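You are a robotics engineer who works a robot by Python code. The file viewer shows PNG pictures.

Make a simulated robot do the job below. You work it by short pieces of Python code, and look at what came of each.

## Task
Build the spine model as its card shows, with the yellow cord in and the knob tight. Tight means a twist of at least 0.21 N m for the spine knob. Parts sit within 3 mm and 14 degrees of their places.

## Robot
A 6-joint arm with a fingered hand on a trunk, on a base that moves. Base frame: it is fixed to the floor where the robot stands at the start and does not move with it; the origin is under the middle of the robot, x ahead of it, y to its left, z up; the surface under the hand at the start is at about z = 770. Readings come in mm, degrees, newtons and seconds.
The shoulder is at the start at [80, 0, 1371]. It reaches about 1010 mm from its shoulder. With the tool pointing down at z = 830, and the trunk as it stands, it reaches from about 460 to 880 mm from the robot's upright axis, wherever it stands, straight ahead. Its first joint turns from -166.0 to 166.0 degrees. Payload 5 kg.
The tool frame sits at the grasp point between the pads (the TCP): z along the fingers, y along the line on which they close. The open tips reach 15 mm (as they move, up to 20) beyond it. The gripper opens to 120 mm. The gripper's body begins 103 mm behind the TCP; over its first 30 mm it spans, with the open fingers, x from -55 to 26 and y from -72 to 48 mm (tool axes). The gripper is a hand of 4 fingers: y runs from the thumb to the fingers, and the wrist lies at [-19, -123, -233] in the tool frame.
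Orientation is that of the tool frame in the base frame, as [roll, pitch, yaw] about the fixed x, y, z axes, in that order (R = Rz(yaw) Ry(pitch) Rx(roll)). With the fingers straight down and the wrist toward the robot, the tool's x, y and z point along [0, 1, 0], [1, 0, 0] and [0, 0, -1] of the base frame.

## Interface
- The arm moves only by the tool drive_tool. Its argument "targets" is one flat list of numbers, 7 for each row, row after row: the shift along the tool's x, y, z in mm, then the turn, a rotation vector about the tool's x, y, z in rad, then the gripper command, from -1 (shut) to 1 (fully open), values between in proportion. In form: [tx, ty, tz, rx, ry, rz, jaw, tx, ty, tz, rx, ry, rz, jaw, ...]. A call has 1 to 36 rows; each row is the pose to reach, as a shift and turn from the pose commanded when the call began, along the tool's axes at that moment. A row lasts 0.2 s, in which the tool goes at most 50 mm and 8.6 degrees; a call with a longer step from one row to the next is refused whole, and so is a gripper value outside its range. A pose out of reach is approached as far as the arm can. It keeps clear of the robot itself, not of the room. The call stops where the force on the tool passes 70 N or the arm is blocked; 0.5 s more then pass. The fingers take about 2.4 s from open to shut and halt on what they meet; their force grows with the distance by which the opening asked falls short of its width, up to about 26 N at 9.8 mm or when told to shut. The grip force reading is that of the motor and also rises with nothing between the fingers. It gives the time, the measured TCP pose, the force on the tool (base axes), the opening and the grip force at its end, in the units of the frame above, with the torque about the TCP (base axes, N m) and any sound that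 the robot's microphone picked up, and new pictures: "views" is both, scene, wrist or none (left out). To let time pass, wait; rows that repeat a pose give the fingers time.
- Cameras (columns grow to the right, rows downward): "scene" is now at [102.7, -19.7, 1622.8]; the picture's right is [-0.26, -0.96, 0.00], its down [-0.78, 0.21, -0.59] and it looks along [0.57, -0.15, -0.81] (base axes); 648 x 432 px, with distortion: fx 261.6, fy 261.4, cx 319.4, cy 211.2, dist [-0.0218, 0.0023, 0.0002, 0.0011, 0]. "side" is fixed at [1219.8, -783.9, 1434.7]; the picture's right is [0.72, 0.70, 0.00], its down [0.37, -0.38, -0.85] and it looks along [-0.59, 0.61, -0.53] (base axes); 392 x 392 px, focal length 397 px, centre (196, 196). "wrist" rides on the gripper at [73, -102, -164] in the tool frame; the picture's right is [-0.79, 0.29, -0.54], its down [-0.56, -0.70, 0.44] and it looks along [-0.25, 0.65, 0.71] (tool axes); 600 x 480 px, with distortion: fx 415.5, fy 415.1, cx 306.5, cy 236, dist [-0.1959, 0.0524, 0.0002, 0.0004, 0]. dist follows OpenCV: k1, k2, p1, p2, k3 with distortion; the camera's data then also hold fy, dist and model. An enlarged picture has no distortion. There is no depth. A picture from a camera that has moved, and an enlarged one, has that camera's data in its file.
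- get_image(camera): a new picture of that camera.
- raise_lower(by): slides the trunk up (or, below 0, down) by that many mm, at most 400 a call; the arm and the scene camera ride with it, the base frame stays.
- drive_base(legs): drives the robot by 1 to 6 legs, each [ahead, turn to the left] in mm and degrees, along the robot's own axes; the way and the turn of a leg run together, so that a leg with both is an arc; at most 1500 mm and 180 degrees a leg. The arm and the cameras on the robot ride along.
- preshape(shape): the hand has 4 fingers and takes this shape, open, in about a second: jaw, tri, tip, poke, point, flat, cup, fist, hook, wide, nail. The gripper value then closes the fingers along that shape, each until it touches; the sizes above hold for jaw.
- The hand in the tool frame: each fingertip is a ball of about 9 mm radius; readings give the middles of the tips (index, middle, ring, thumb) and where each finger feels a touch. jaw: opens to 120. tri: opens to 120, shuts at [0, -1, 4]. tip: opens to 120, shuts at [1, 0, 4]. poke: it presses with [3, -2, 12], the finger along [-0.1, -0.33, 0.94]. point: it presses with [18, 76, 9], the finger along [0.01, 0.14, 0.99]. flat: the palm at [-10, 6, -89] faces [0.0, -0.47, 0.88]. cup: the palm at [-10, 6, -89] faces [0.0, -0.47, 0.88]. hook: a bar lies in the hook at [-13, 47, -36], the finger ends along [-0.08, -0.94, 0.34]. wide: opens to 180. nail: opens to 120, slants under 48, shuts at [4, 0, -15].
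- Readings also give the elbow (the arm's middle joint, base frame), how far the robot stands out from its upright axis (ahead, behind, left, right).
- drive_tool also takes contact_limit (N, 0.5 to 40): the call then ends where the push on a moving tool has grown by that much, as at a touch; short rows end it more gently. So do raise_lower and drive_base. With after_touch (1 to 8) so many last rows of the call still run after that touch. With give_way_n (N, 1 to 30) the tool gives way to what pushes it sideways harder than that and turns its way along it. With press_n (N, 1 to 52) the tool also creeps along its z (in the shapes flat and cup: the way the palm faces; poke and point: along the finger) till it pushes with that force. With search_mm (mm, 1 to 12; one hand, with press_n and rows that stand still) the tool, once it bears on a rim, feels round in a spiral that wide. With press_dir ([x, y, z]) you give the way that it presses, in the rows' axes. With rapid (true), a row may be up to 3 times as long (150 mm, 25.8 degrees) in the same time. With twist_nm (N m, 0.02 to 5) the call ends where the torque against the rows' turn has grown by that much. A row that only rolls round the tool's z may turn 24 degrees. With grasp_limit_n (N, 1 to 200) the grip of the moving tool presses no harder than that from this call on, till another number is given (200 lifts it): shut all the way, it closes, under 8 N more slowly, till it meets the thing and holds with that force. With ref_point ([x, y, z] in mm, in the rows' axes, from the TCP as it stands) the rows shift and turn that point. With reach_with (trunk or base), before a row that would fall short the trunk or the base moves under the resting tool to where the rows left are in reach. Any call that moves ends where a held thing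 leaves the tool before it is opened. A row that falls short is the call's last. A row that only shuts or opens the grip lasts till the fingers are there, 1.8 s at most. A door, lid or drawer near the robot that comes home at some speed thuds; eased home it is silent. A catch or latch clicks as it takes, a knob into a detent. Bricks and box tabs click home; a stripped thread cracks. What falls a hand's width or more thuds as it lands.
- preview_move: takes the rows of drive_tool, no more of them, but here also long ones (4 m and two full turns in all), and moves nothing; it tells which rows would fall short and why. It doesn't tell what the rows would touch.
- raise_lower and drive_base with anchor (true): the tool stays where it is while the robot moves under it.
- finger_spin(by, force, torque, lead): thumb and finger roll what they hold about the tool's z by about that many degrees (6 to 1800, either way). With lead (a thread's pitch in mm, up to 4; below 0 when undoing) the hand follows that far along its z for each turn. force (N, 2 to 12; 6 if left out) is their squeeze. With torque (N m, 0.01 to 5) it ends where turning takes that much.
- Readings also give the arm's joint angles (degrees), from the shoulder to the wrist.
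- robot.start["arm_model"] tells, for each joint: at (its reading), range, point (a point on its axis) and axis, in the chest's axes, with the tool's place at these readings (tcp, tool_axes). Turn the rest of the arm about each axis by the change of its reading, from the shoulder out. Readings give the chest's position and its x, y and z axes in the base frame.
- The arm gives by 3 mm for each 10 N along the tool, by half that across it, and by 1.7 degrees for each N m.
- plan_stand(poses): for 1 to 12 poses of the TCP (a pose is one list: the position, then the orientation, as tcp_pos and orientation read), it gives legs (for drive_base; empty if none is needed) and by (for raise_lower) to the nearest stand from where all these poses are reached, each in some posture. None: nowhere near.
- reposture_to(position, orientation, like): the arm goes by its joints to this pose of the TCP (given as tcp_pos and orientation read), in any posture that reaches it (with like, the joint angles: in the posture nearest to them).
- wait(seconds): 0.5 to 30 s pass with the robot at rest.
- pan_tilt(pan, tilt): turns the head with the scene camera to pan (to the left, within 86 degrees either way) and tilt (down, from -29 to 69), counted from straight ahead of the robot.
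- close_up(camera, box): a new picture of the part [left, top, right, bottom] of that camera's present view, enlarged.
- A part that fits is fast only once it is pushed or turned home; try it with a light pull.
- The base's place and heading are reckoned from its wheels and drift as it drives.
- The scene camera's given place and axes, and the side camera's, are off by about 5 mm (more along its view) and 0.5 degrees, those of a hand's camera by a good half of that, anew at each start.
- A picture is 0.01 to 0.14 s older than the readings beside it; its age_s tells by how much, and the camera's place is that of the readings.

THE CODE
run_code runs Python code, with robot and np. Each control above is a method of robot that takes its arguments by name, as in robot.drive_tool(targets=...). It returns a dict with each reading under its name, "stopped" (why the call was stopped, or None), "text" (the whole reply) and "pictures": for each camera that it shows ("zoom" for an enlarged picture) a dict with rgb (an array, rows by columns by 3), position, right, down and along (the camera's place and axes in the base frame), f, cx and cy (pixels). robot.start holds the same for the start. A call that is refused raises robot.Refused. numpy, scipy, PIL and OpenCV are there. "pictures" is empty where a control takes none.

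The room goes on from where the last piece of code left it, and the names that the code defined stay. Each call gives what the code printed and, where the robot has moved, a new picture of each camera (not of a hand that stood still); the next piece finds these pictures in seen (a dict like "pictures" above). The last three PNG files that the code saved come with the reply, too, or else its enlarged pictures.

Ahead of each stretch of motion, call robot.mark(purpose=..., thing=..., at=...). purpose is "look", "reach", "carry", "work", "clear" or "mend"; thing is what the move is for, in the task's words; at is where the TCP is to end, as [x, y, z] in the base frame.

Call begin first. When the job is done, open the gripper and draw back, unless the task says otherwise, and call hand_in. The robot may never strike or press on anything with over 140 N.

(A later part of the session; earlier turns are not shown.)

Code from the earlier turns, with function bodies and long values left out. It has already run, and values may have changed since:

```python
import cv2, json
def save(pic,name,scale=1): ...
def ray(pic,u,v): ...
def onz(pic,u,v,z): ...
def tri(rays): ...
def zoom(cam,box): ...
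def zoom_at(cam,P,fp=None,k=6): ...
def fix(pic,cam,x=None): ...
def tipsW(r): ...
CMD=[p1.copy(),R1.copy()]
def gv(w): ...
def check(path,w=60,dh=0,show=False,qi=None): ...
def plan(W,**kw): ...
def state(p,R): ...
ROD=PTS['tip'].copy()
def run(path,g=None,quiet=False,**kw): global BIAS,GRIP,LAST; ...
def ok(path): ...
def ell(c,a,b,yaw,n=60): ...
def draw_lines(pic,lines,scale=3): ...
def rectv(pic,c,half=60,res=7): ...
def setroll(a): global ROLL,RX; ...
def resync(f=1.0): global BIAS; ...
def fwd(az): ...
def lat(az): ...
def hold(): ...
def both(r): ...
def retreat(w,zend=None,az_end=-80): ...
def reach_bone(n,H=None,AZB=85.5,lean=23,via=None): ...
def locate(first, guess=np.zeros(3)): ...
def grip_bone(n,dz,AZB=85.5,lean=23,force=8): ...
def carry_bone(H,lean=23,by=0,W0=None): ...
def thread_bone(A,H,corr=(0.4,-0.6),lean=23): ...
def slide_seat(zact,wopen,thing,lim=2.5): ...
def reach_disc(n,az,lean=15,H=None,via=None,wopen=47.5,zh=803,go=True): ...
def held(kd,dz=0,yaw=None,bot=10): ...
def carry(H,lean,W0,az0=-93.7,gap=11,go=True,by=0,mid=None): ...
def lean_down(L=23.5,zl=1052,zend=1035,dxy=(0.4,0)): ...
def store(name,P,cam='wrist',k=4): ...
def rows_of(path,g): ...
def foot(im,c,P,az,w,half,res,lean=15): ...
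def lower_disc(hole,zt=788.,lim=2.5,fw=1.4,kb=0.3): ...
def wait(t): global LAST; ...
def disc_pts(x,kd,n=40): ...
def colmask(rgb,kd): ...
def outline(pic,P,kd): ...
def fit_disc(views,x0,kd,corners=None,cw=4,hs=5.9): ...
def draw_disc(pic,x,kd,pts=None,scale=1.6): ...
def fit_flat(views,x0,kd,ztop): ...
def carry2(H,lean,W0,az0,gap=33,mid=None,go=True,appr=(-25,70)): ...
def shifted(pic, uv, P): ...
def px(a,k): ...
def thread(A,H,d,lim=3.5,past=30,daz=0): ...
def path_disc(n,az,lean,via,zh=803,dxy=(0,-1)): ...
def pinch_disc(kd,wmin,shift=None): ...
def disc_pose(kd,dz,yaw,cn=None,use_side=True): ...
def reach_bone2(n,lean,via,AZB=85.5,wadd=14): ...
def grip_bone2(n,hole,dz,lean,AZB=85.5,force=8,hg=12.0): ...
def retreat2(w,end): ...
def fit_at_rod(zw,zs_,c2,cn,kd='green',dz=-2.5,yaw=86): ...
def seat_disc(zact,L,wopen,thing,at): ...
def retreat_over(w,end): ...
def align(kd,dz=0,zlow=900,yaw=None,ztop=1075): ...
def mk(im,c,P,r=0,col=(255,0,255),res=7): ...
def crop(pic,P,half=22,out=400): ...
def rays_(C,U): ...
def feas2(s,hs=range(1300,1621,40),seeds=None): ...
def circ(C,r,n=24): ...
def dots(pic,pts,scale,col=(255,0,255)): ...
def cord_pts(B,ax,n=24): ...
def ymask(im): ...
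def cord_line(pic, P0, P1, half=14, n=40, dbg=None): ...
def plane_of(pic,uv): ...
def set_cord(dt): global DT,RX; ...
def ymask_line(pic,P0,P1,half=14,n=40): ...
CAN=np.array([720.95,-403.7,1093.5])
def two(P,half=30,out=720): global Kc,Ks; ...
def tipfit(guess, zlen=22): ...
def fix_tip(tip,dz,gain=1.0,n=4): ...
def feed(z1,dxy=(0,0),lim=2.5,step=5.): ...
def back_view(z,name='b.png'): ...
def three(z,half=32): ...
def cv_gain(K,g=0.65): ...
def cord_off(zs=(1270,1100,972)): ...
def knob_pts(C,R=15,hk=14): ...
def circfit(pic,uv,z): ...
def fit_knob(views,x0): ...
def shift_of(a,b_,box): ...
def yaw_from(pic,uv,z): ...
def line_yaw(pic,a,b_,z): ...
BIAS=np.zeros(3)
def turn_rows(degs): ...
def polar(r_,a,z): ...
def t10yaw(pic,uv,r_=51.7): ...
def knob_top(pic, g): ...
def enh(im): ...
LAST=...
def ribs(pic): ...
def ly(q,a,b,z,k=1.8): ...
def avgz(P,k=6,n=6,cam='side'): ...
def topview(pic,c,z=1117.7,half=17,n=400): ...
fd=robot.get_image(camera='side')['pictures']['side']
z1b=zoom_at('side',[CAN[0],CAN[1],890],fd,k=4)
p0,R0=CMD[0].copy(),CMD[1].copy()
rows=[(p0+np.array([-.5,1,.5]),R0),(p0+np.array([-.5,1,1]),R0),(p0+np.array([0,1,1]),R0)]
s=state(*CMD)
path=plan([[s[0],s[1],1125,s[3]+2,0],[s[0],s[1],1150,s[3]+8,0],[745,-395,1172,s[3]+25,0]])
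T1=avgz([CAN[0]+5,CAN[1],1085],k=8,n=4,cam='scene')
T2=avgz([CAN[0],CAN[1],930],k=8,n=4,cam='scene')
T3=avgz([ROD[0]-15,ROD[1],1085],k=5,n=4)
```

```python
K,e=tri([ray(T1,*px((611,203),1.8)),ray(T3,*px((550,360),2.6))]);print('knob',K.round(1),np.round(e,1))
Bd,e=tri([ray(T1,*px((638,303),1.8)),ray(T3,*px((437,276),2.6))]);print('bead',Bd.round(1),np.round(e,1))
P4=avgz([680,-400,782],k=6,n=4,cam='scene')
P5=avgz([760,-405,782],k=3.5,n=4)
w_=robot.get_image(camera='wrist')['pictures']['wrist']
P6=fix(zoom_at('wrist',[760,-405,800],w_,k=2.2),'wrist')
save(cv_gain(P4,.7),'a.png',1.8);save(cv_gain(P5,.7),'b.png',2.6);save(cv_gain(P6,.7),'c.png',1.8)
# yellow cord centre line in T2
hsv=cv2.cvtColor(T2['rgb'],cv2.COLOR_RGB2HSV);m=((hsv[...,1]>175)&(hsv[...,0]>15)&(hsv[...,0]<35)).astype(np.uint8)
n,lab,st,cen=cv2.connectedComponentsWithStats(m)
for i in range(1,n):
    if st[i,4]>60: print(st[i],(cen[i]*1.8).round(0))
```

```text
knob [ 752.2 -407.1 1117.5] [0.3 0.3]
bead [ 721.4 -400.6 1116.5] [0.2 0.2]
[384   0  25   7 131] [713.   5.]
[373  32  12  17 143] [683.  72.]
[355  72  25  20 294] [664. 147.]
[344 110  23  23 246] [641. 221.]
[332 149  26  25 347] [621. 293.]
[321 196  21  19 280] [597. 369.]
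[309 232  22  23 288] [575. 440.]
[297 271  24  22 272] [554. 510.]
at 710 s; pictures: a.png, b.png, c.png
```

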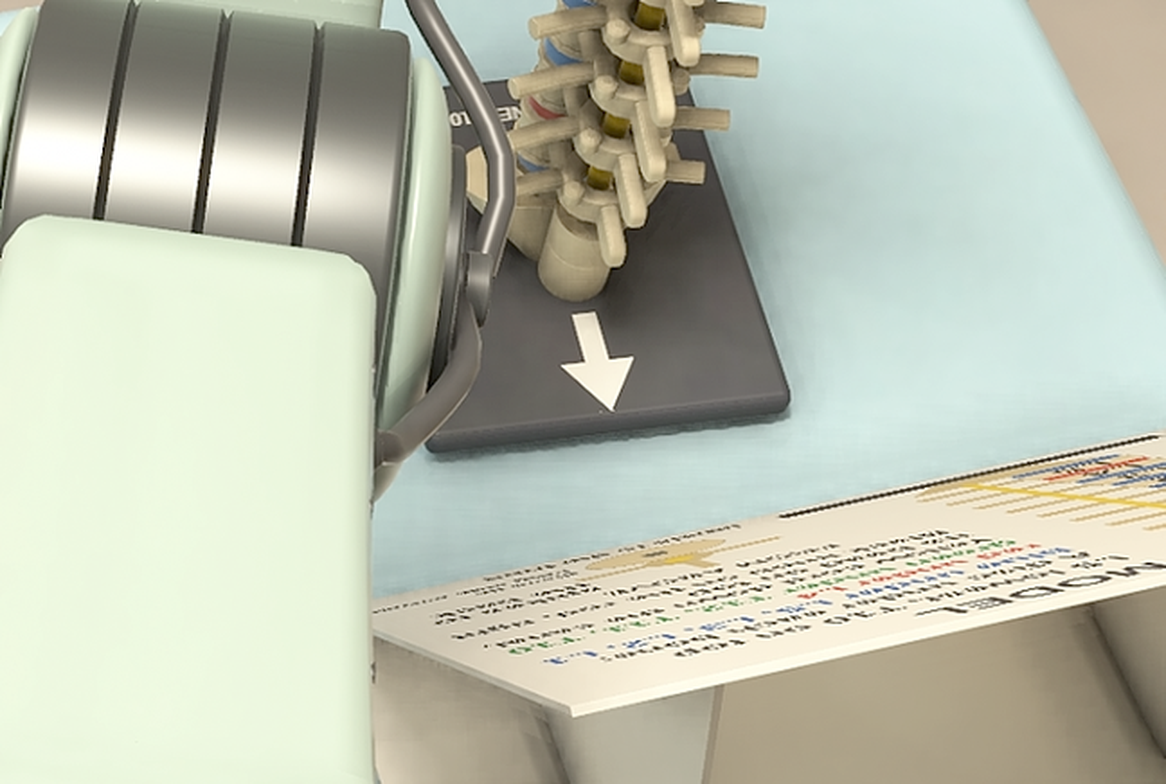

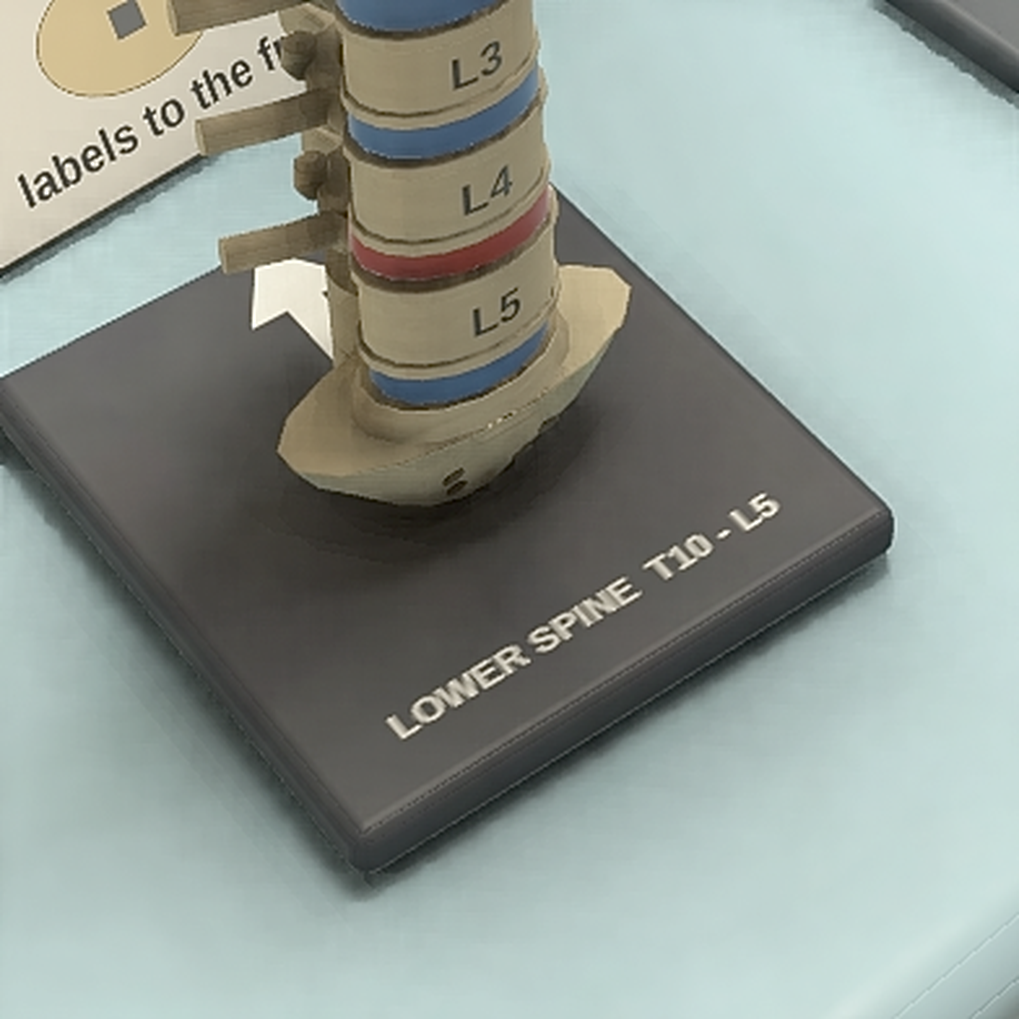

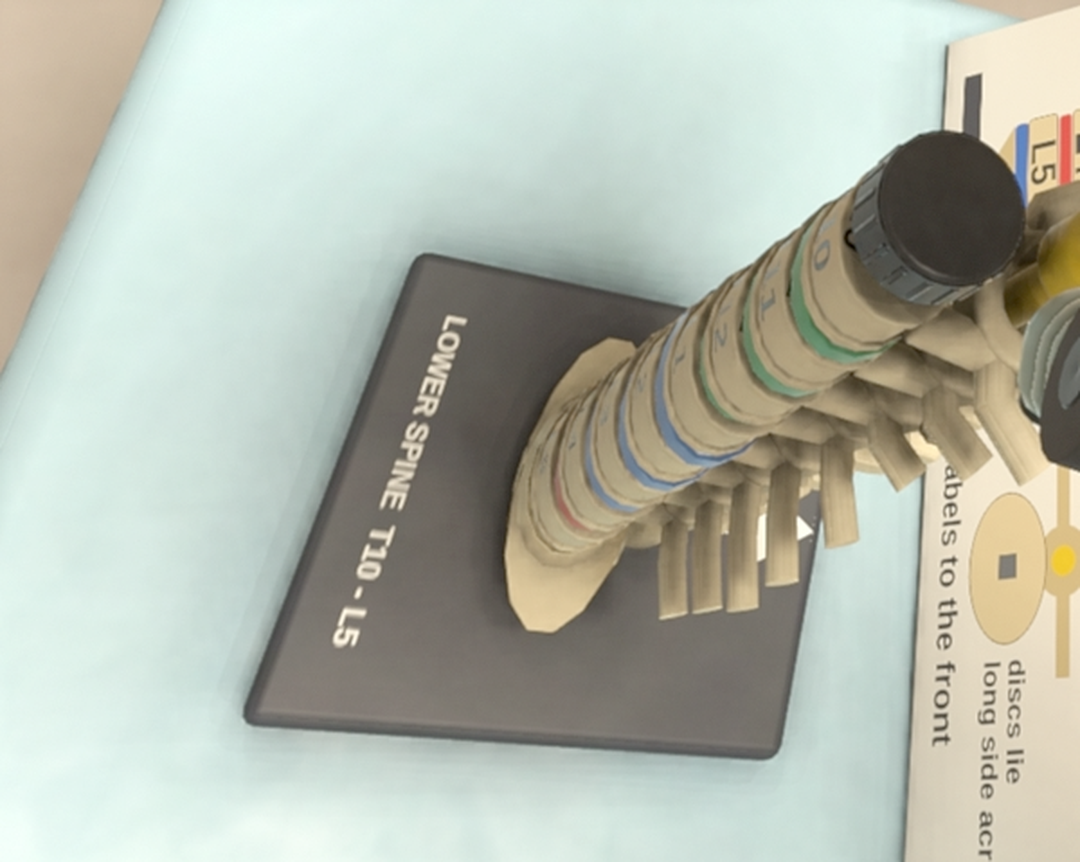

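```python
def edge(pic,a,b,k,z=782):
    d=onz(pic,*px(a,k),z)-onz(pic,*px(b,k),z);return round((np.degrees(np.arctan2(d[1],d[0]))+45)%90-45,2)
E=[edge(P4,(788,392),(694,108),1.8),edge(P4,(440,459),(782,412),1.8),edge(P5,(886,505),(556,188),2.6),edge(P5,(380,872),(888,548),2.6),edge(P6,(245,708),(412,263),1.8),edge(P6,(255,724),(768,758),1.8)]
print(E);SY=np.median(E);print('stand yaw',SY)
ux=np.array([np.cos(np.radians(SY)),np.sin(np.radians(SY)),0]);uy=np.array([-ux[1],ux[0],0])
print('bead in stand frame',((Bd-K)@ux).round(1),((Bd-K)@uy).round(1))
def ly2(q,a,b,z,k=1.8):
    A_,B_=onz(q,*px(a,k),z),onz(q,*px(b,k),z);d=A_-B_;m=(A_+B_)/2-K
    return round(np.degrees(np.arctan2(d[1],d[0]))-90-SY,1),round(np.linalg.norm(d),1),round(np.degrees(np.arctan2(-m@uy,-m@ux)),1)
print('T10',ly2(T1,(481,398),(736,404),1092.1))
print('T11',ly2(T1,(481,475),(707,467),1063))
print('T12',ly2(T1,(467,544),(670,537),1033))
print('L1',ly2(T1,(407,611),(693,589),998))
print('L2',ly2(T1,(368,686),(677,669),962))
print('L3',ly2(T2,(441,389),(767,361),926))
def onplane(pic,uv,k=1.8,x=-30.5):
    o,d=ray(pic,*px(uv,k));t=(x-(o-K)@ux)/(d@ux);P=o+t*d;return round(P[2]),round((P-K)@uy,1)
for uv in [(666,147),(624,293),(598,369),(577,440),(556,510)]: print('cord',onplane(T2,uv))
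print('cord top',onplane(T1,(619,364)),'socket',onplane(T2,(523,620)))
A1=onz(P4,*px((584,313),1.8),782);A2=onz(P4,*px((612,411),1.8),782);print('arrow',((A1-K)@uy).round(1),((A2-K)@uy).round(1))
```

```text
[np.float64(-8.11), np.float64(-6.93), np.float64(-8.46), np.float64(-7.69), np.float64(-8.13), np.float64(-8.12)]
stand yaw -8.114999999999998
bead in stand frame -31.4 2.0
T10 (np.float64(-9.2), np.float64(61.2), np.float64(-9.1))
T11 (np.float64(-4.9), np.float64(56.4), np.float64(-5.2))
T12 (np.float64(-5.0), np.float64(52.0), np.float64(-5.4))
L1 (np.float64(-2.0), np.float64(76.6), np.float64(1.0))
L2 (np.float64(-3.6), np.float64(84.7), np.float64(0.5))
L3 (np.float64(-1.5), np.float64(92.6), np.float64(3.8))
cord (1031, np.float64(2.1))
cord (967, np.float64(0.8))
cord (931, np.float64(1.3))
cord (896, np.float64(0.8))
cord (859, np.float64(0.3))
cord top (1093, np.float64(1.2)) socket (796, np.float64(-0.4))
arrow -2.4 -2.3
at 710 s; pictures: none, as the robot has not moved
```

```python
robot.mark(purpose='clear',thing='spine model',at=[670,-210,1185])
path=plan([[735,-360,1185,-100,0],[700,-280,1188,-70,0],[670,-210,1182,-50,0]])
T=check(path,w=120);good=ok(path);print(good,len(path))
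if good and T[:,3].min()>100 and T[:,5].min()>20:
    run(path,g=np.minimum(1,np.linspace(gv(50),1.15,len(path))))
print(LAST['text'])
```

```text
rows 12 ikerr 0.0 j4min 71 j6min -110 armaxis-card 239 hand-card 228 hand-rod 64 lowest 1106
True 12
t 712.8 stopped None | pinch [ 672.92 -210.99 1180.58  -50.7     0.1 ] | err [ 2.9  -0.99 -1.42] [-0.09 -0.2  -0.7 ] | F [0.1, 0.6, 0.1] T [0.0, 0.0, -0.01] | w 111.6 0.1 | tips [-0.4, 63.9, 3.3] [-0.2, -66.2, 3.5] | h 1530.7 q [  17.   20.    0.  124.  -21. -109.   20.]
time_s: 712.8
tcp_pos: [673.1, -211.7, 1184.6]
orientation: [178.0, -0.1, 39.3]
contact_force: [0.1, 0.6, 0.1]
ft_torque: [0.0, 0.0, -0.01]
width: 111.6
gripper_force: 0.1
shape: tip
fingertips: [[-0.4, 63.9, 3.3], [-10.9, -5.2, -55.8], [-32.7, -7.9, -65.5], [-0.2, -66.2, 3.5]]
joint angles: [17.3, 19.9, 0.0, 124.2, -21.2, -108.7, 19.8]
elbow: [353.9, -53.6, 1159.1]
joints allow a turn about the tool's z of: [20.0, -80.0]
trunk travel left (down, up): [-810.0, 30.0]
robot x, y, heading: [108.5, 0.9, -0.1]
stands out: [620.0, 296.0, 338.0, 338.0]
chest position: [108.0, -1.5, 1530.7]
chest axes: [[1.0, -0.0017, -0.0001], [0.0017, 1.0, 0.0002], [0.0001, -0.0002, 1.0]]
head pan, tilt: [-15.3, 54.0]
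at 713 s; pictures: scene, wrist, side
```

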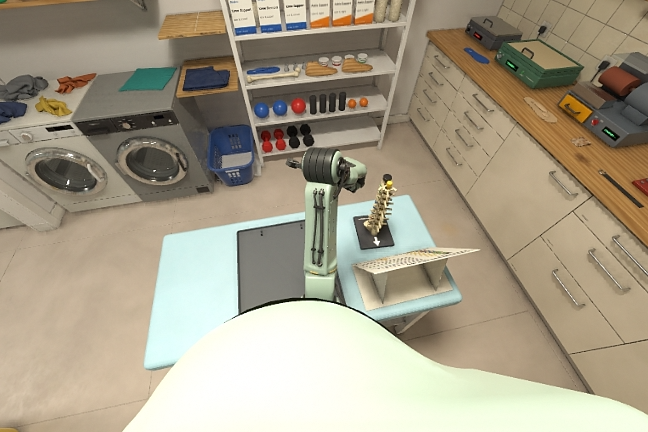

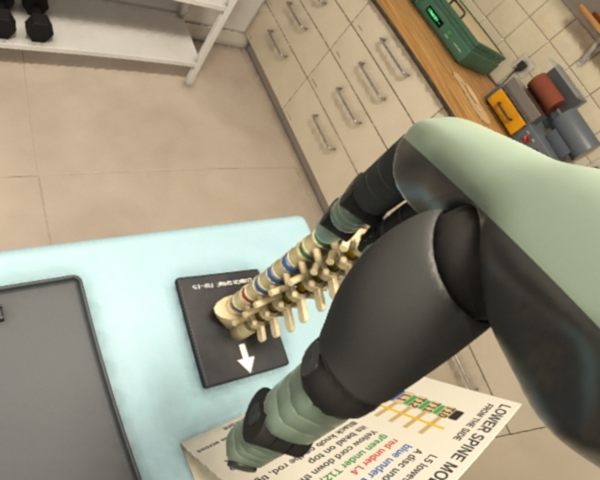

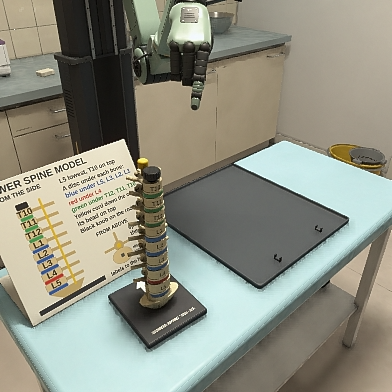

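```python
f1=zoom('side',[0,135,215,350]);save(f1,'a.png',2.8)
f2=zoom('side',[0,135,150,285]);save(f2,'b.png',2.6)
f3=zoom('scene',[320,165,450,255]);save(f3,'c.png',1.8)
```

```text
at 713 s; pictures: a.png, b.png, c.png
```

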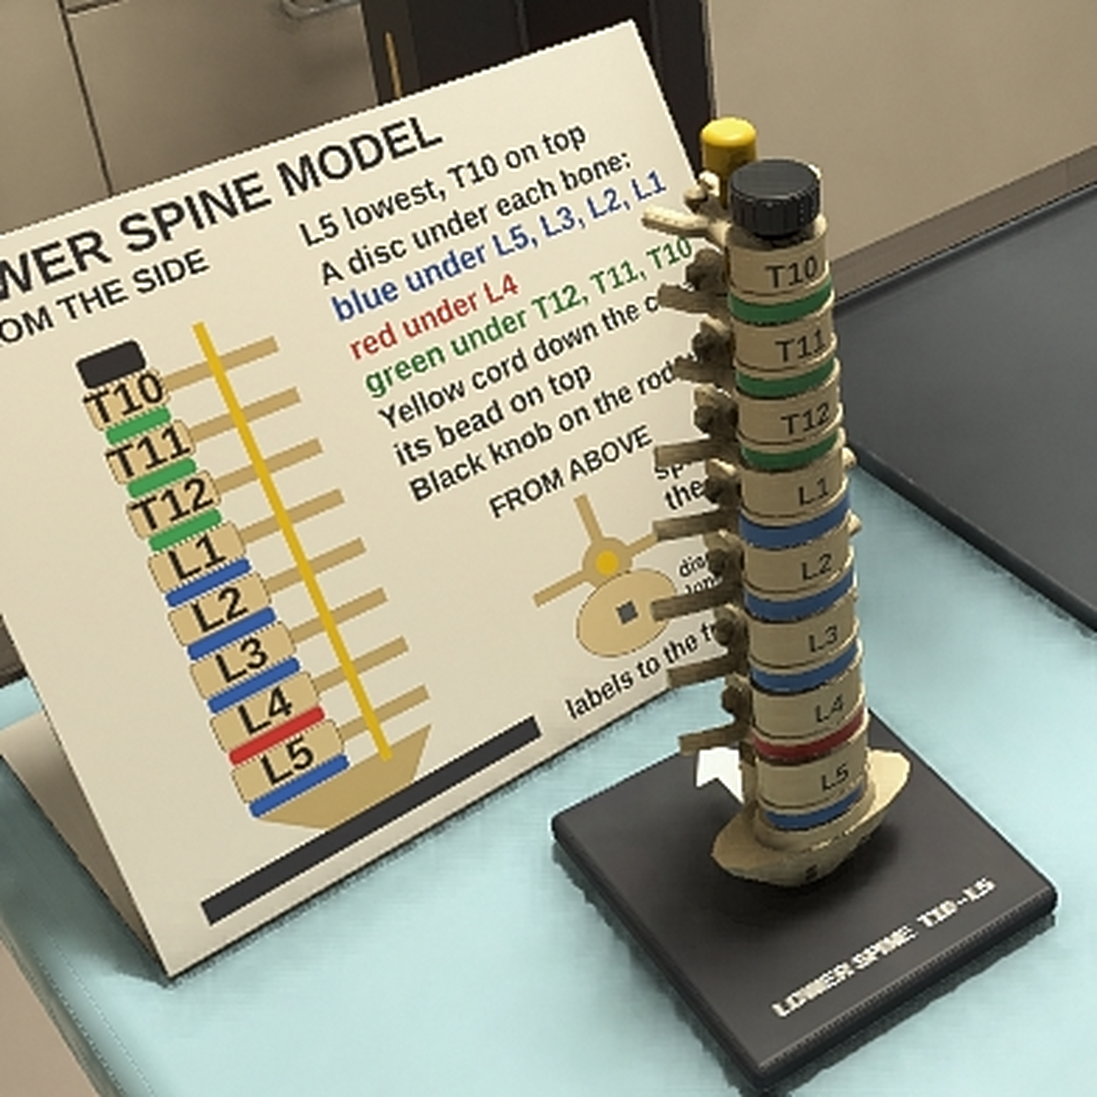

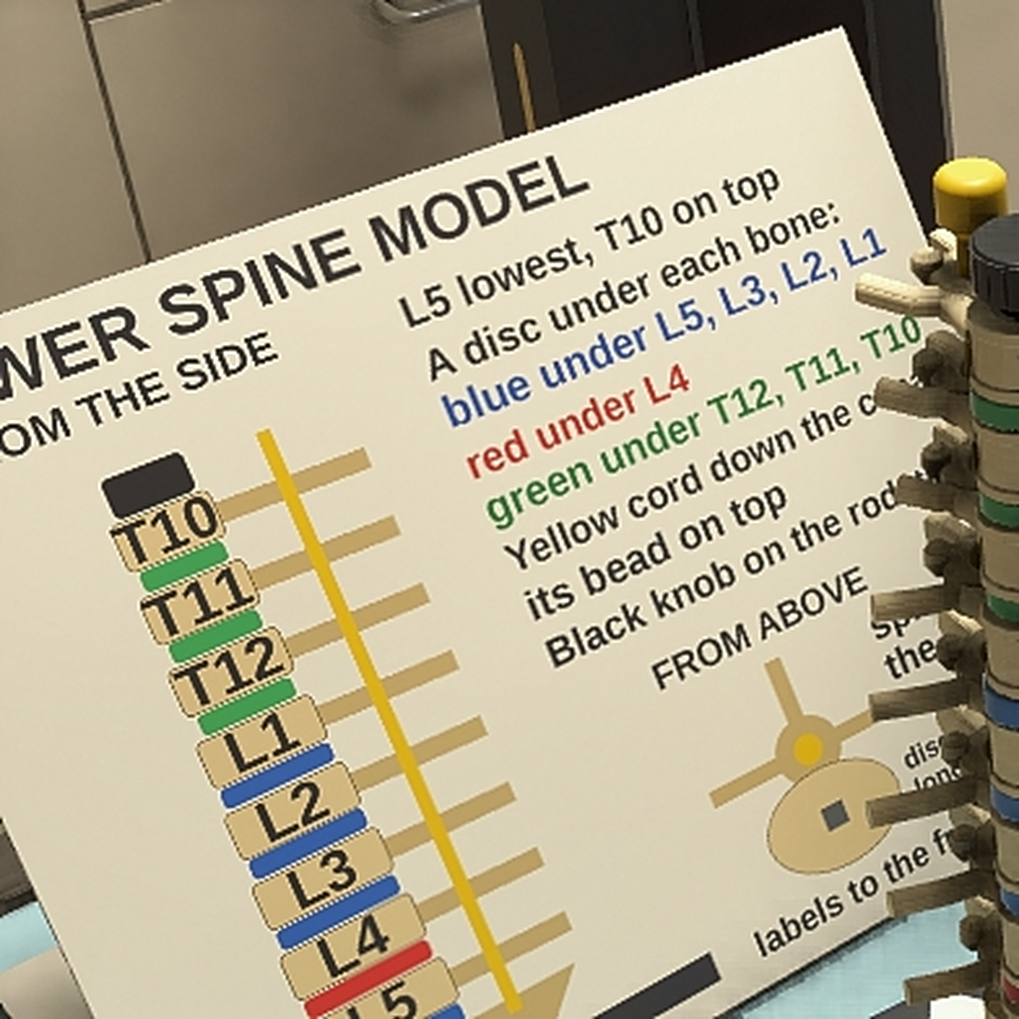

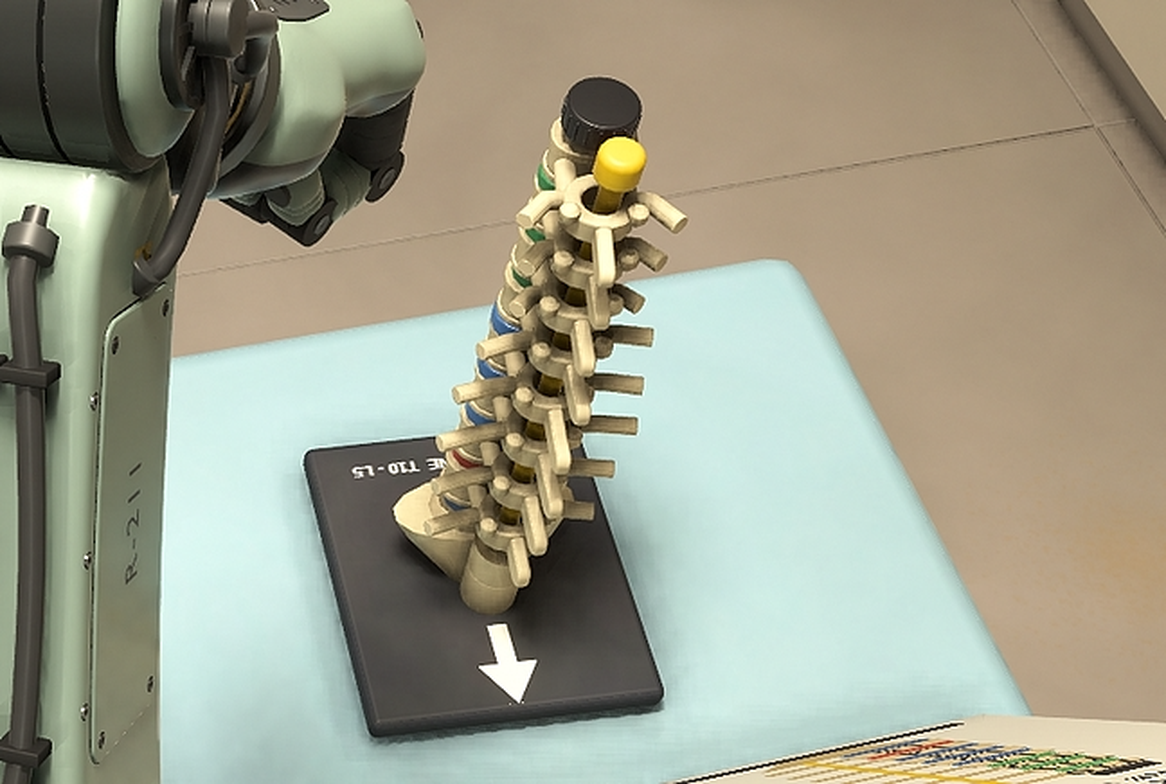

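Request:
hand_in()

```text
Handed in.
```

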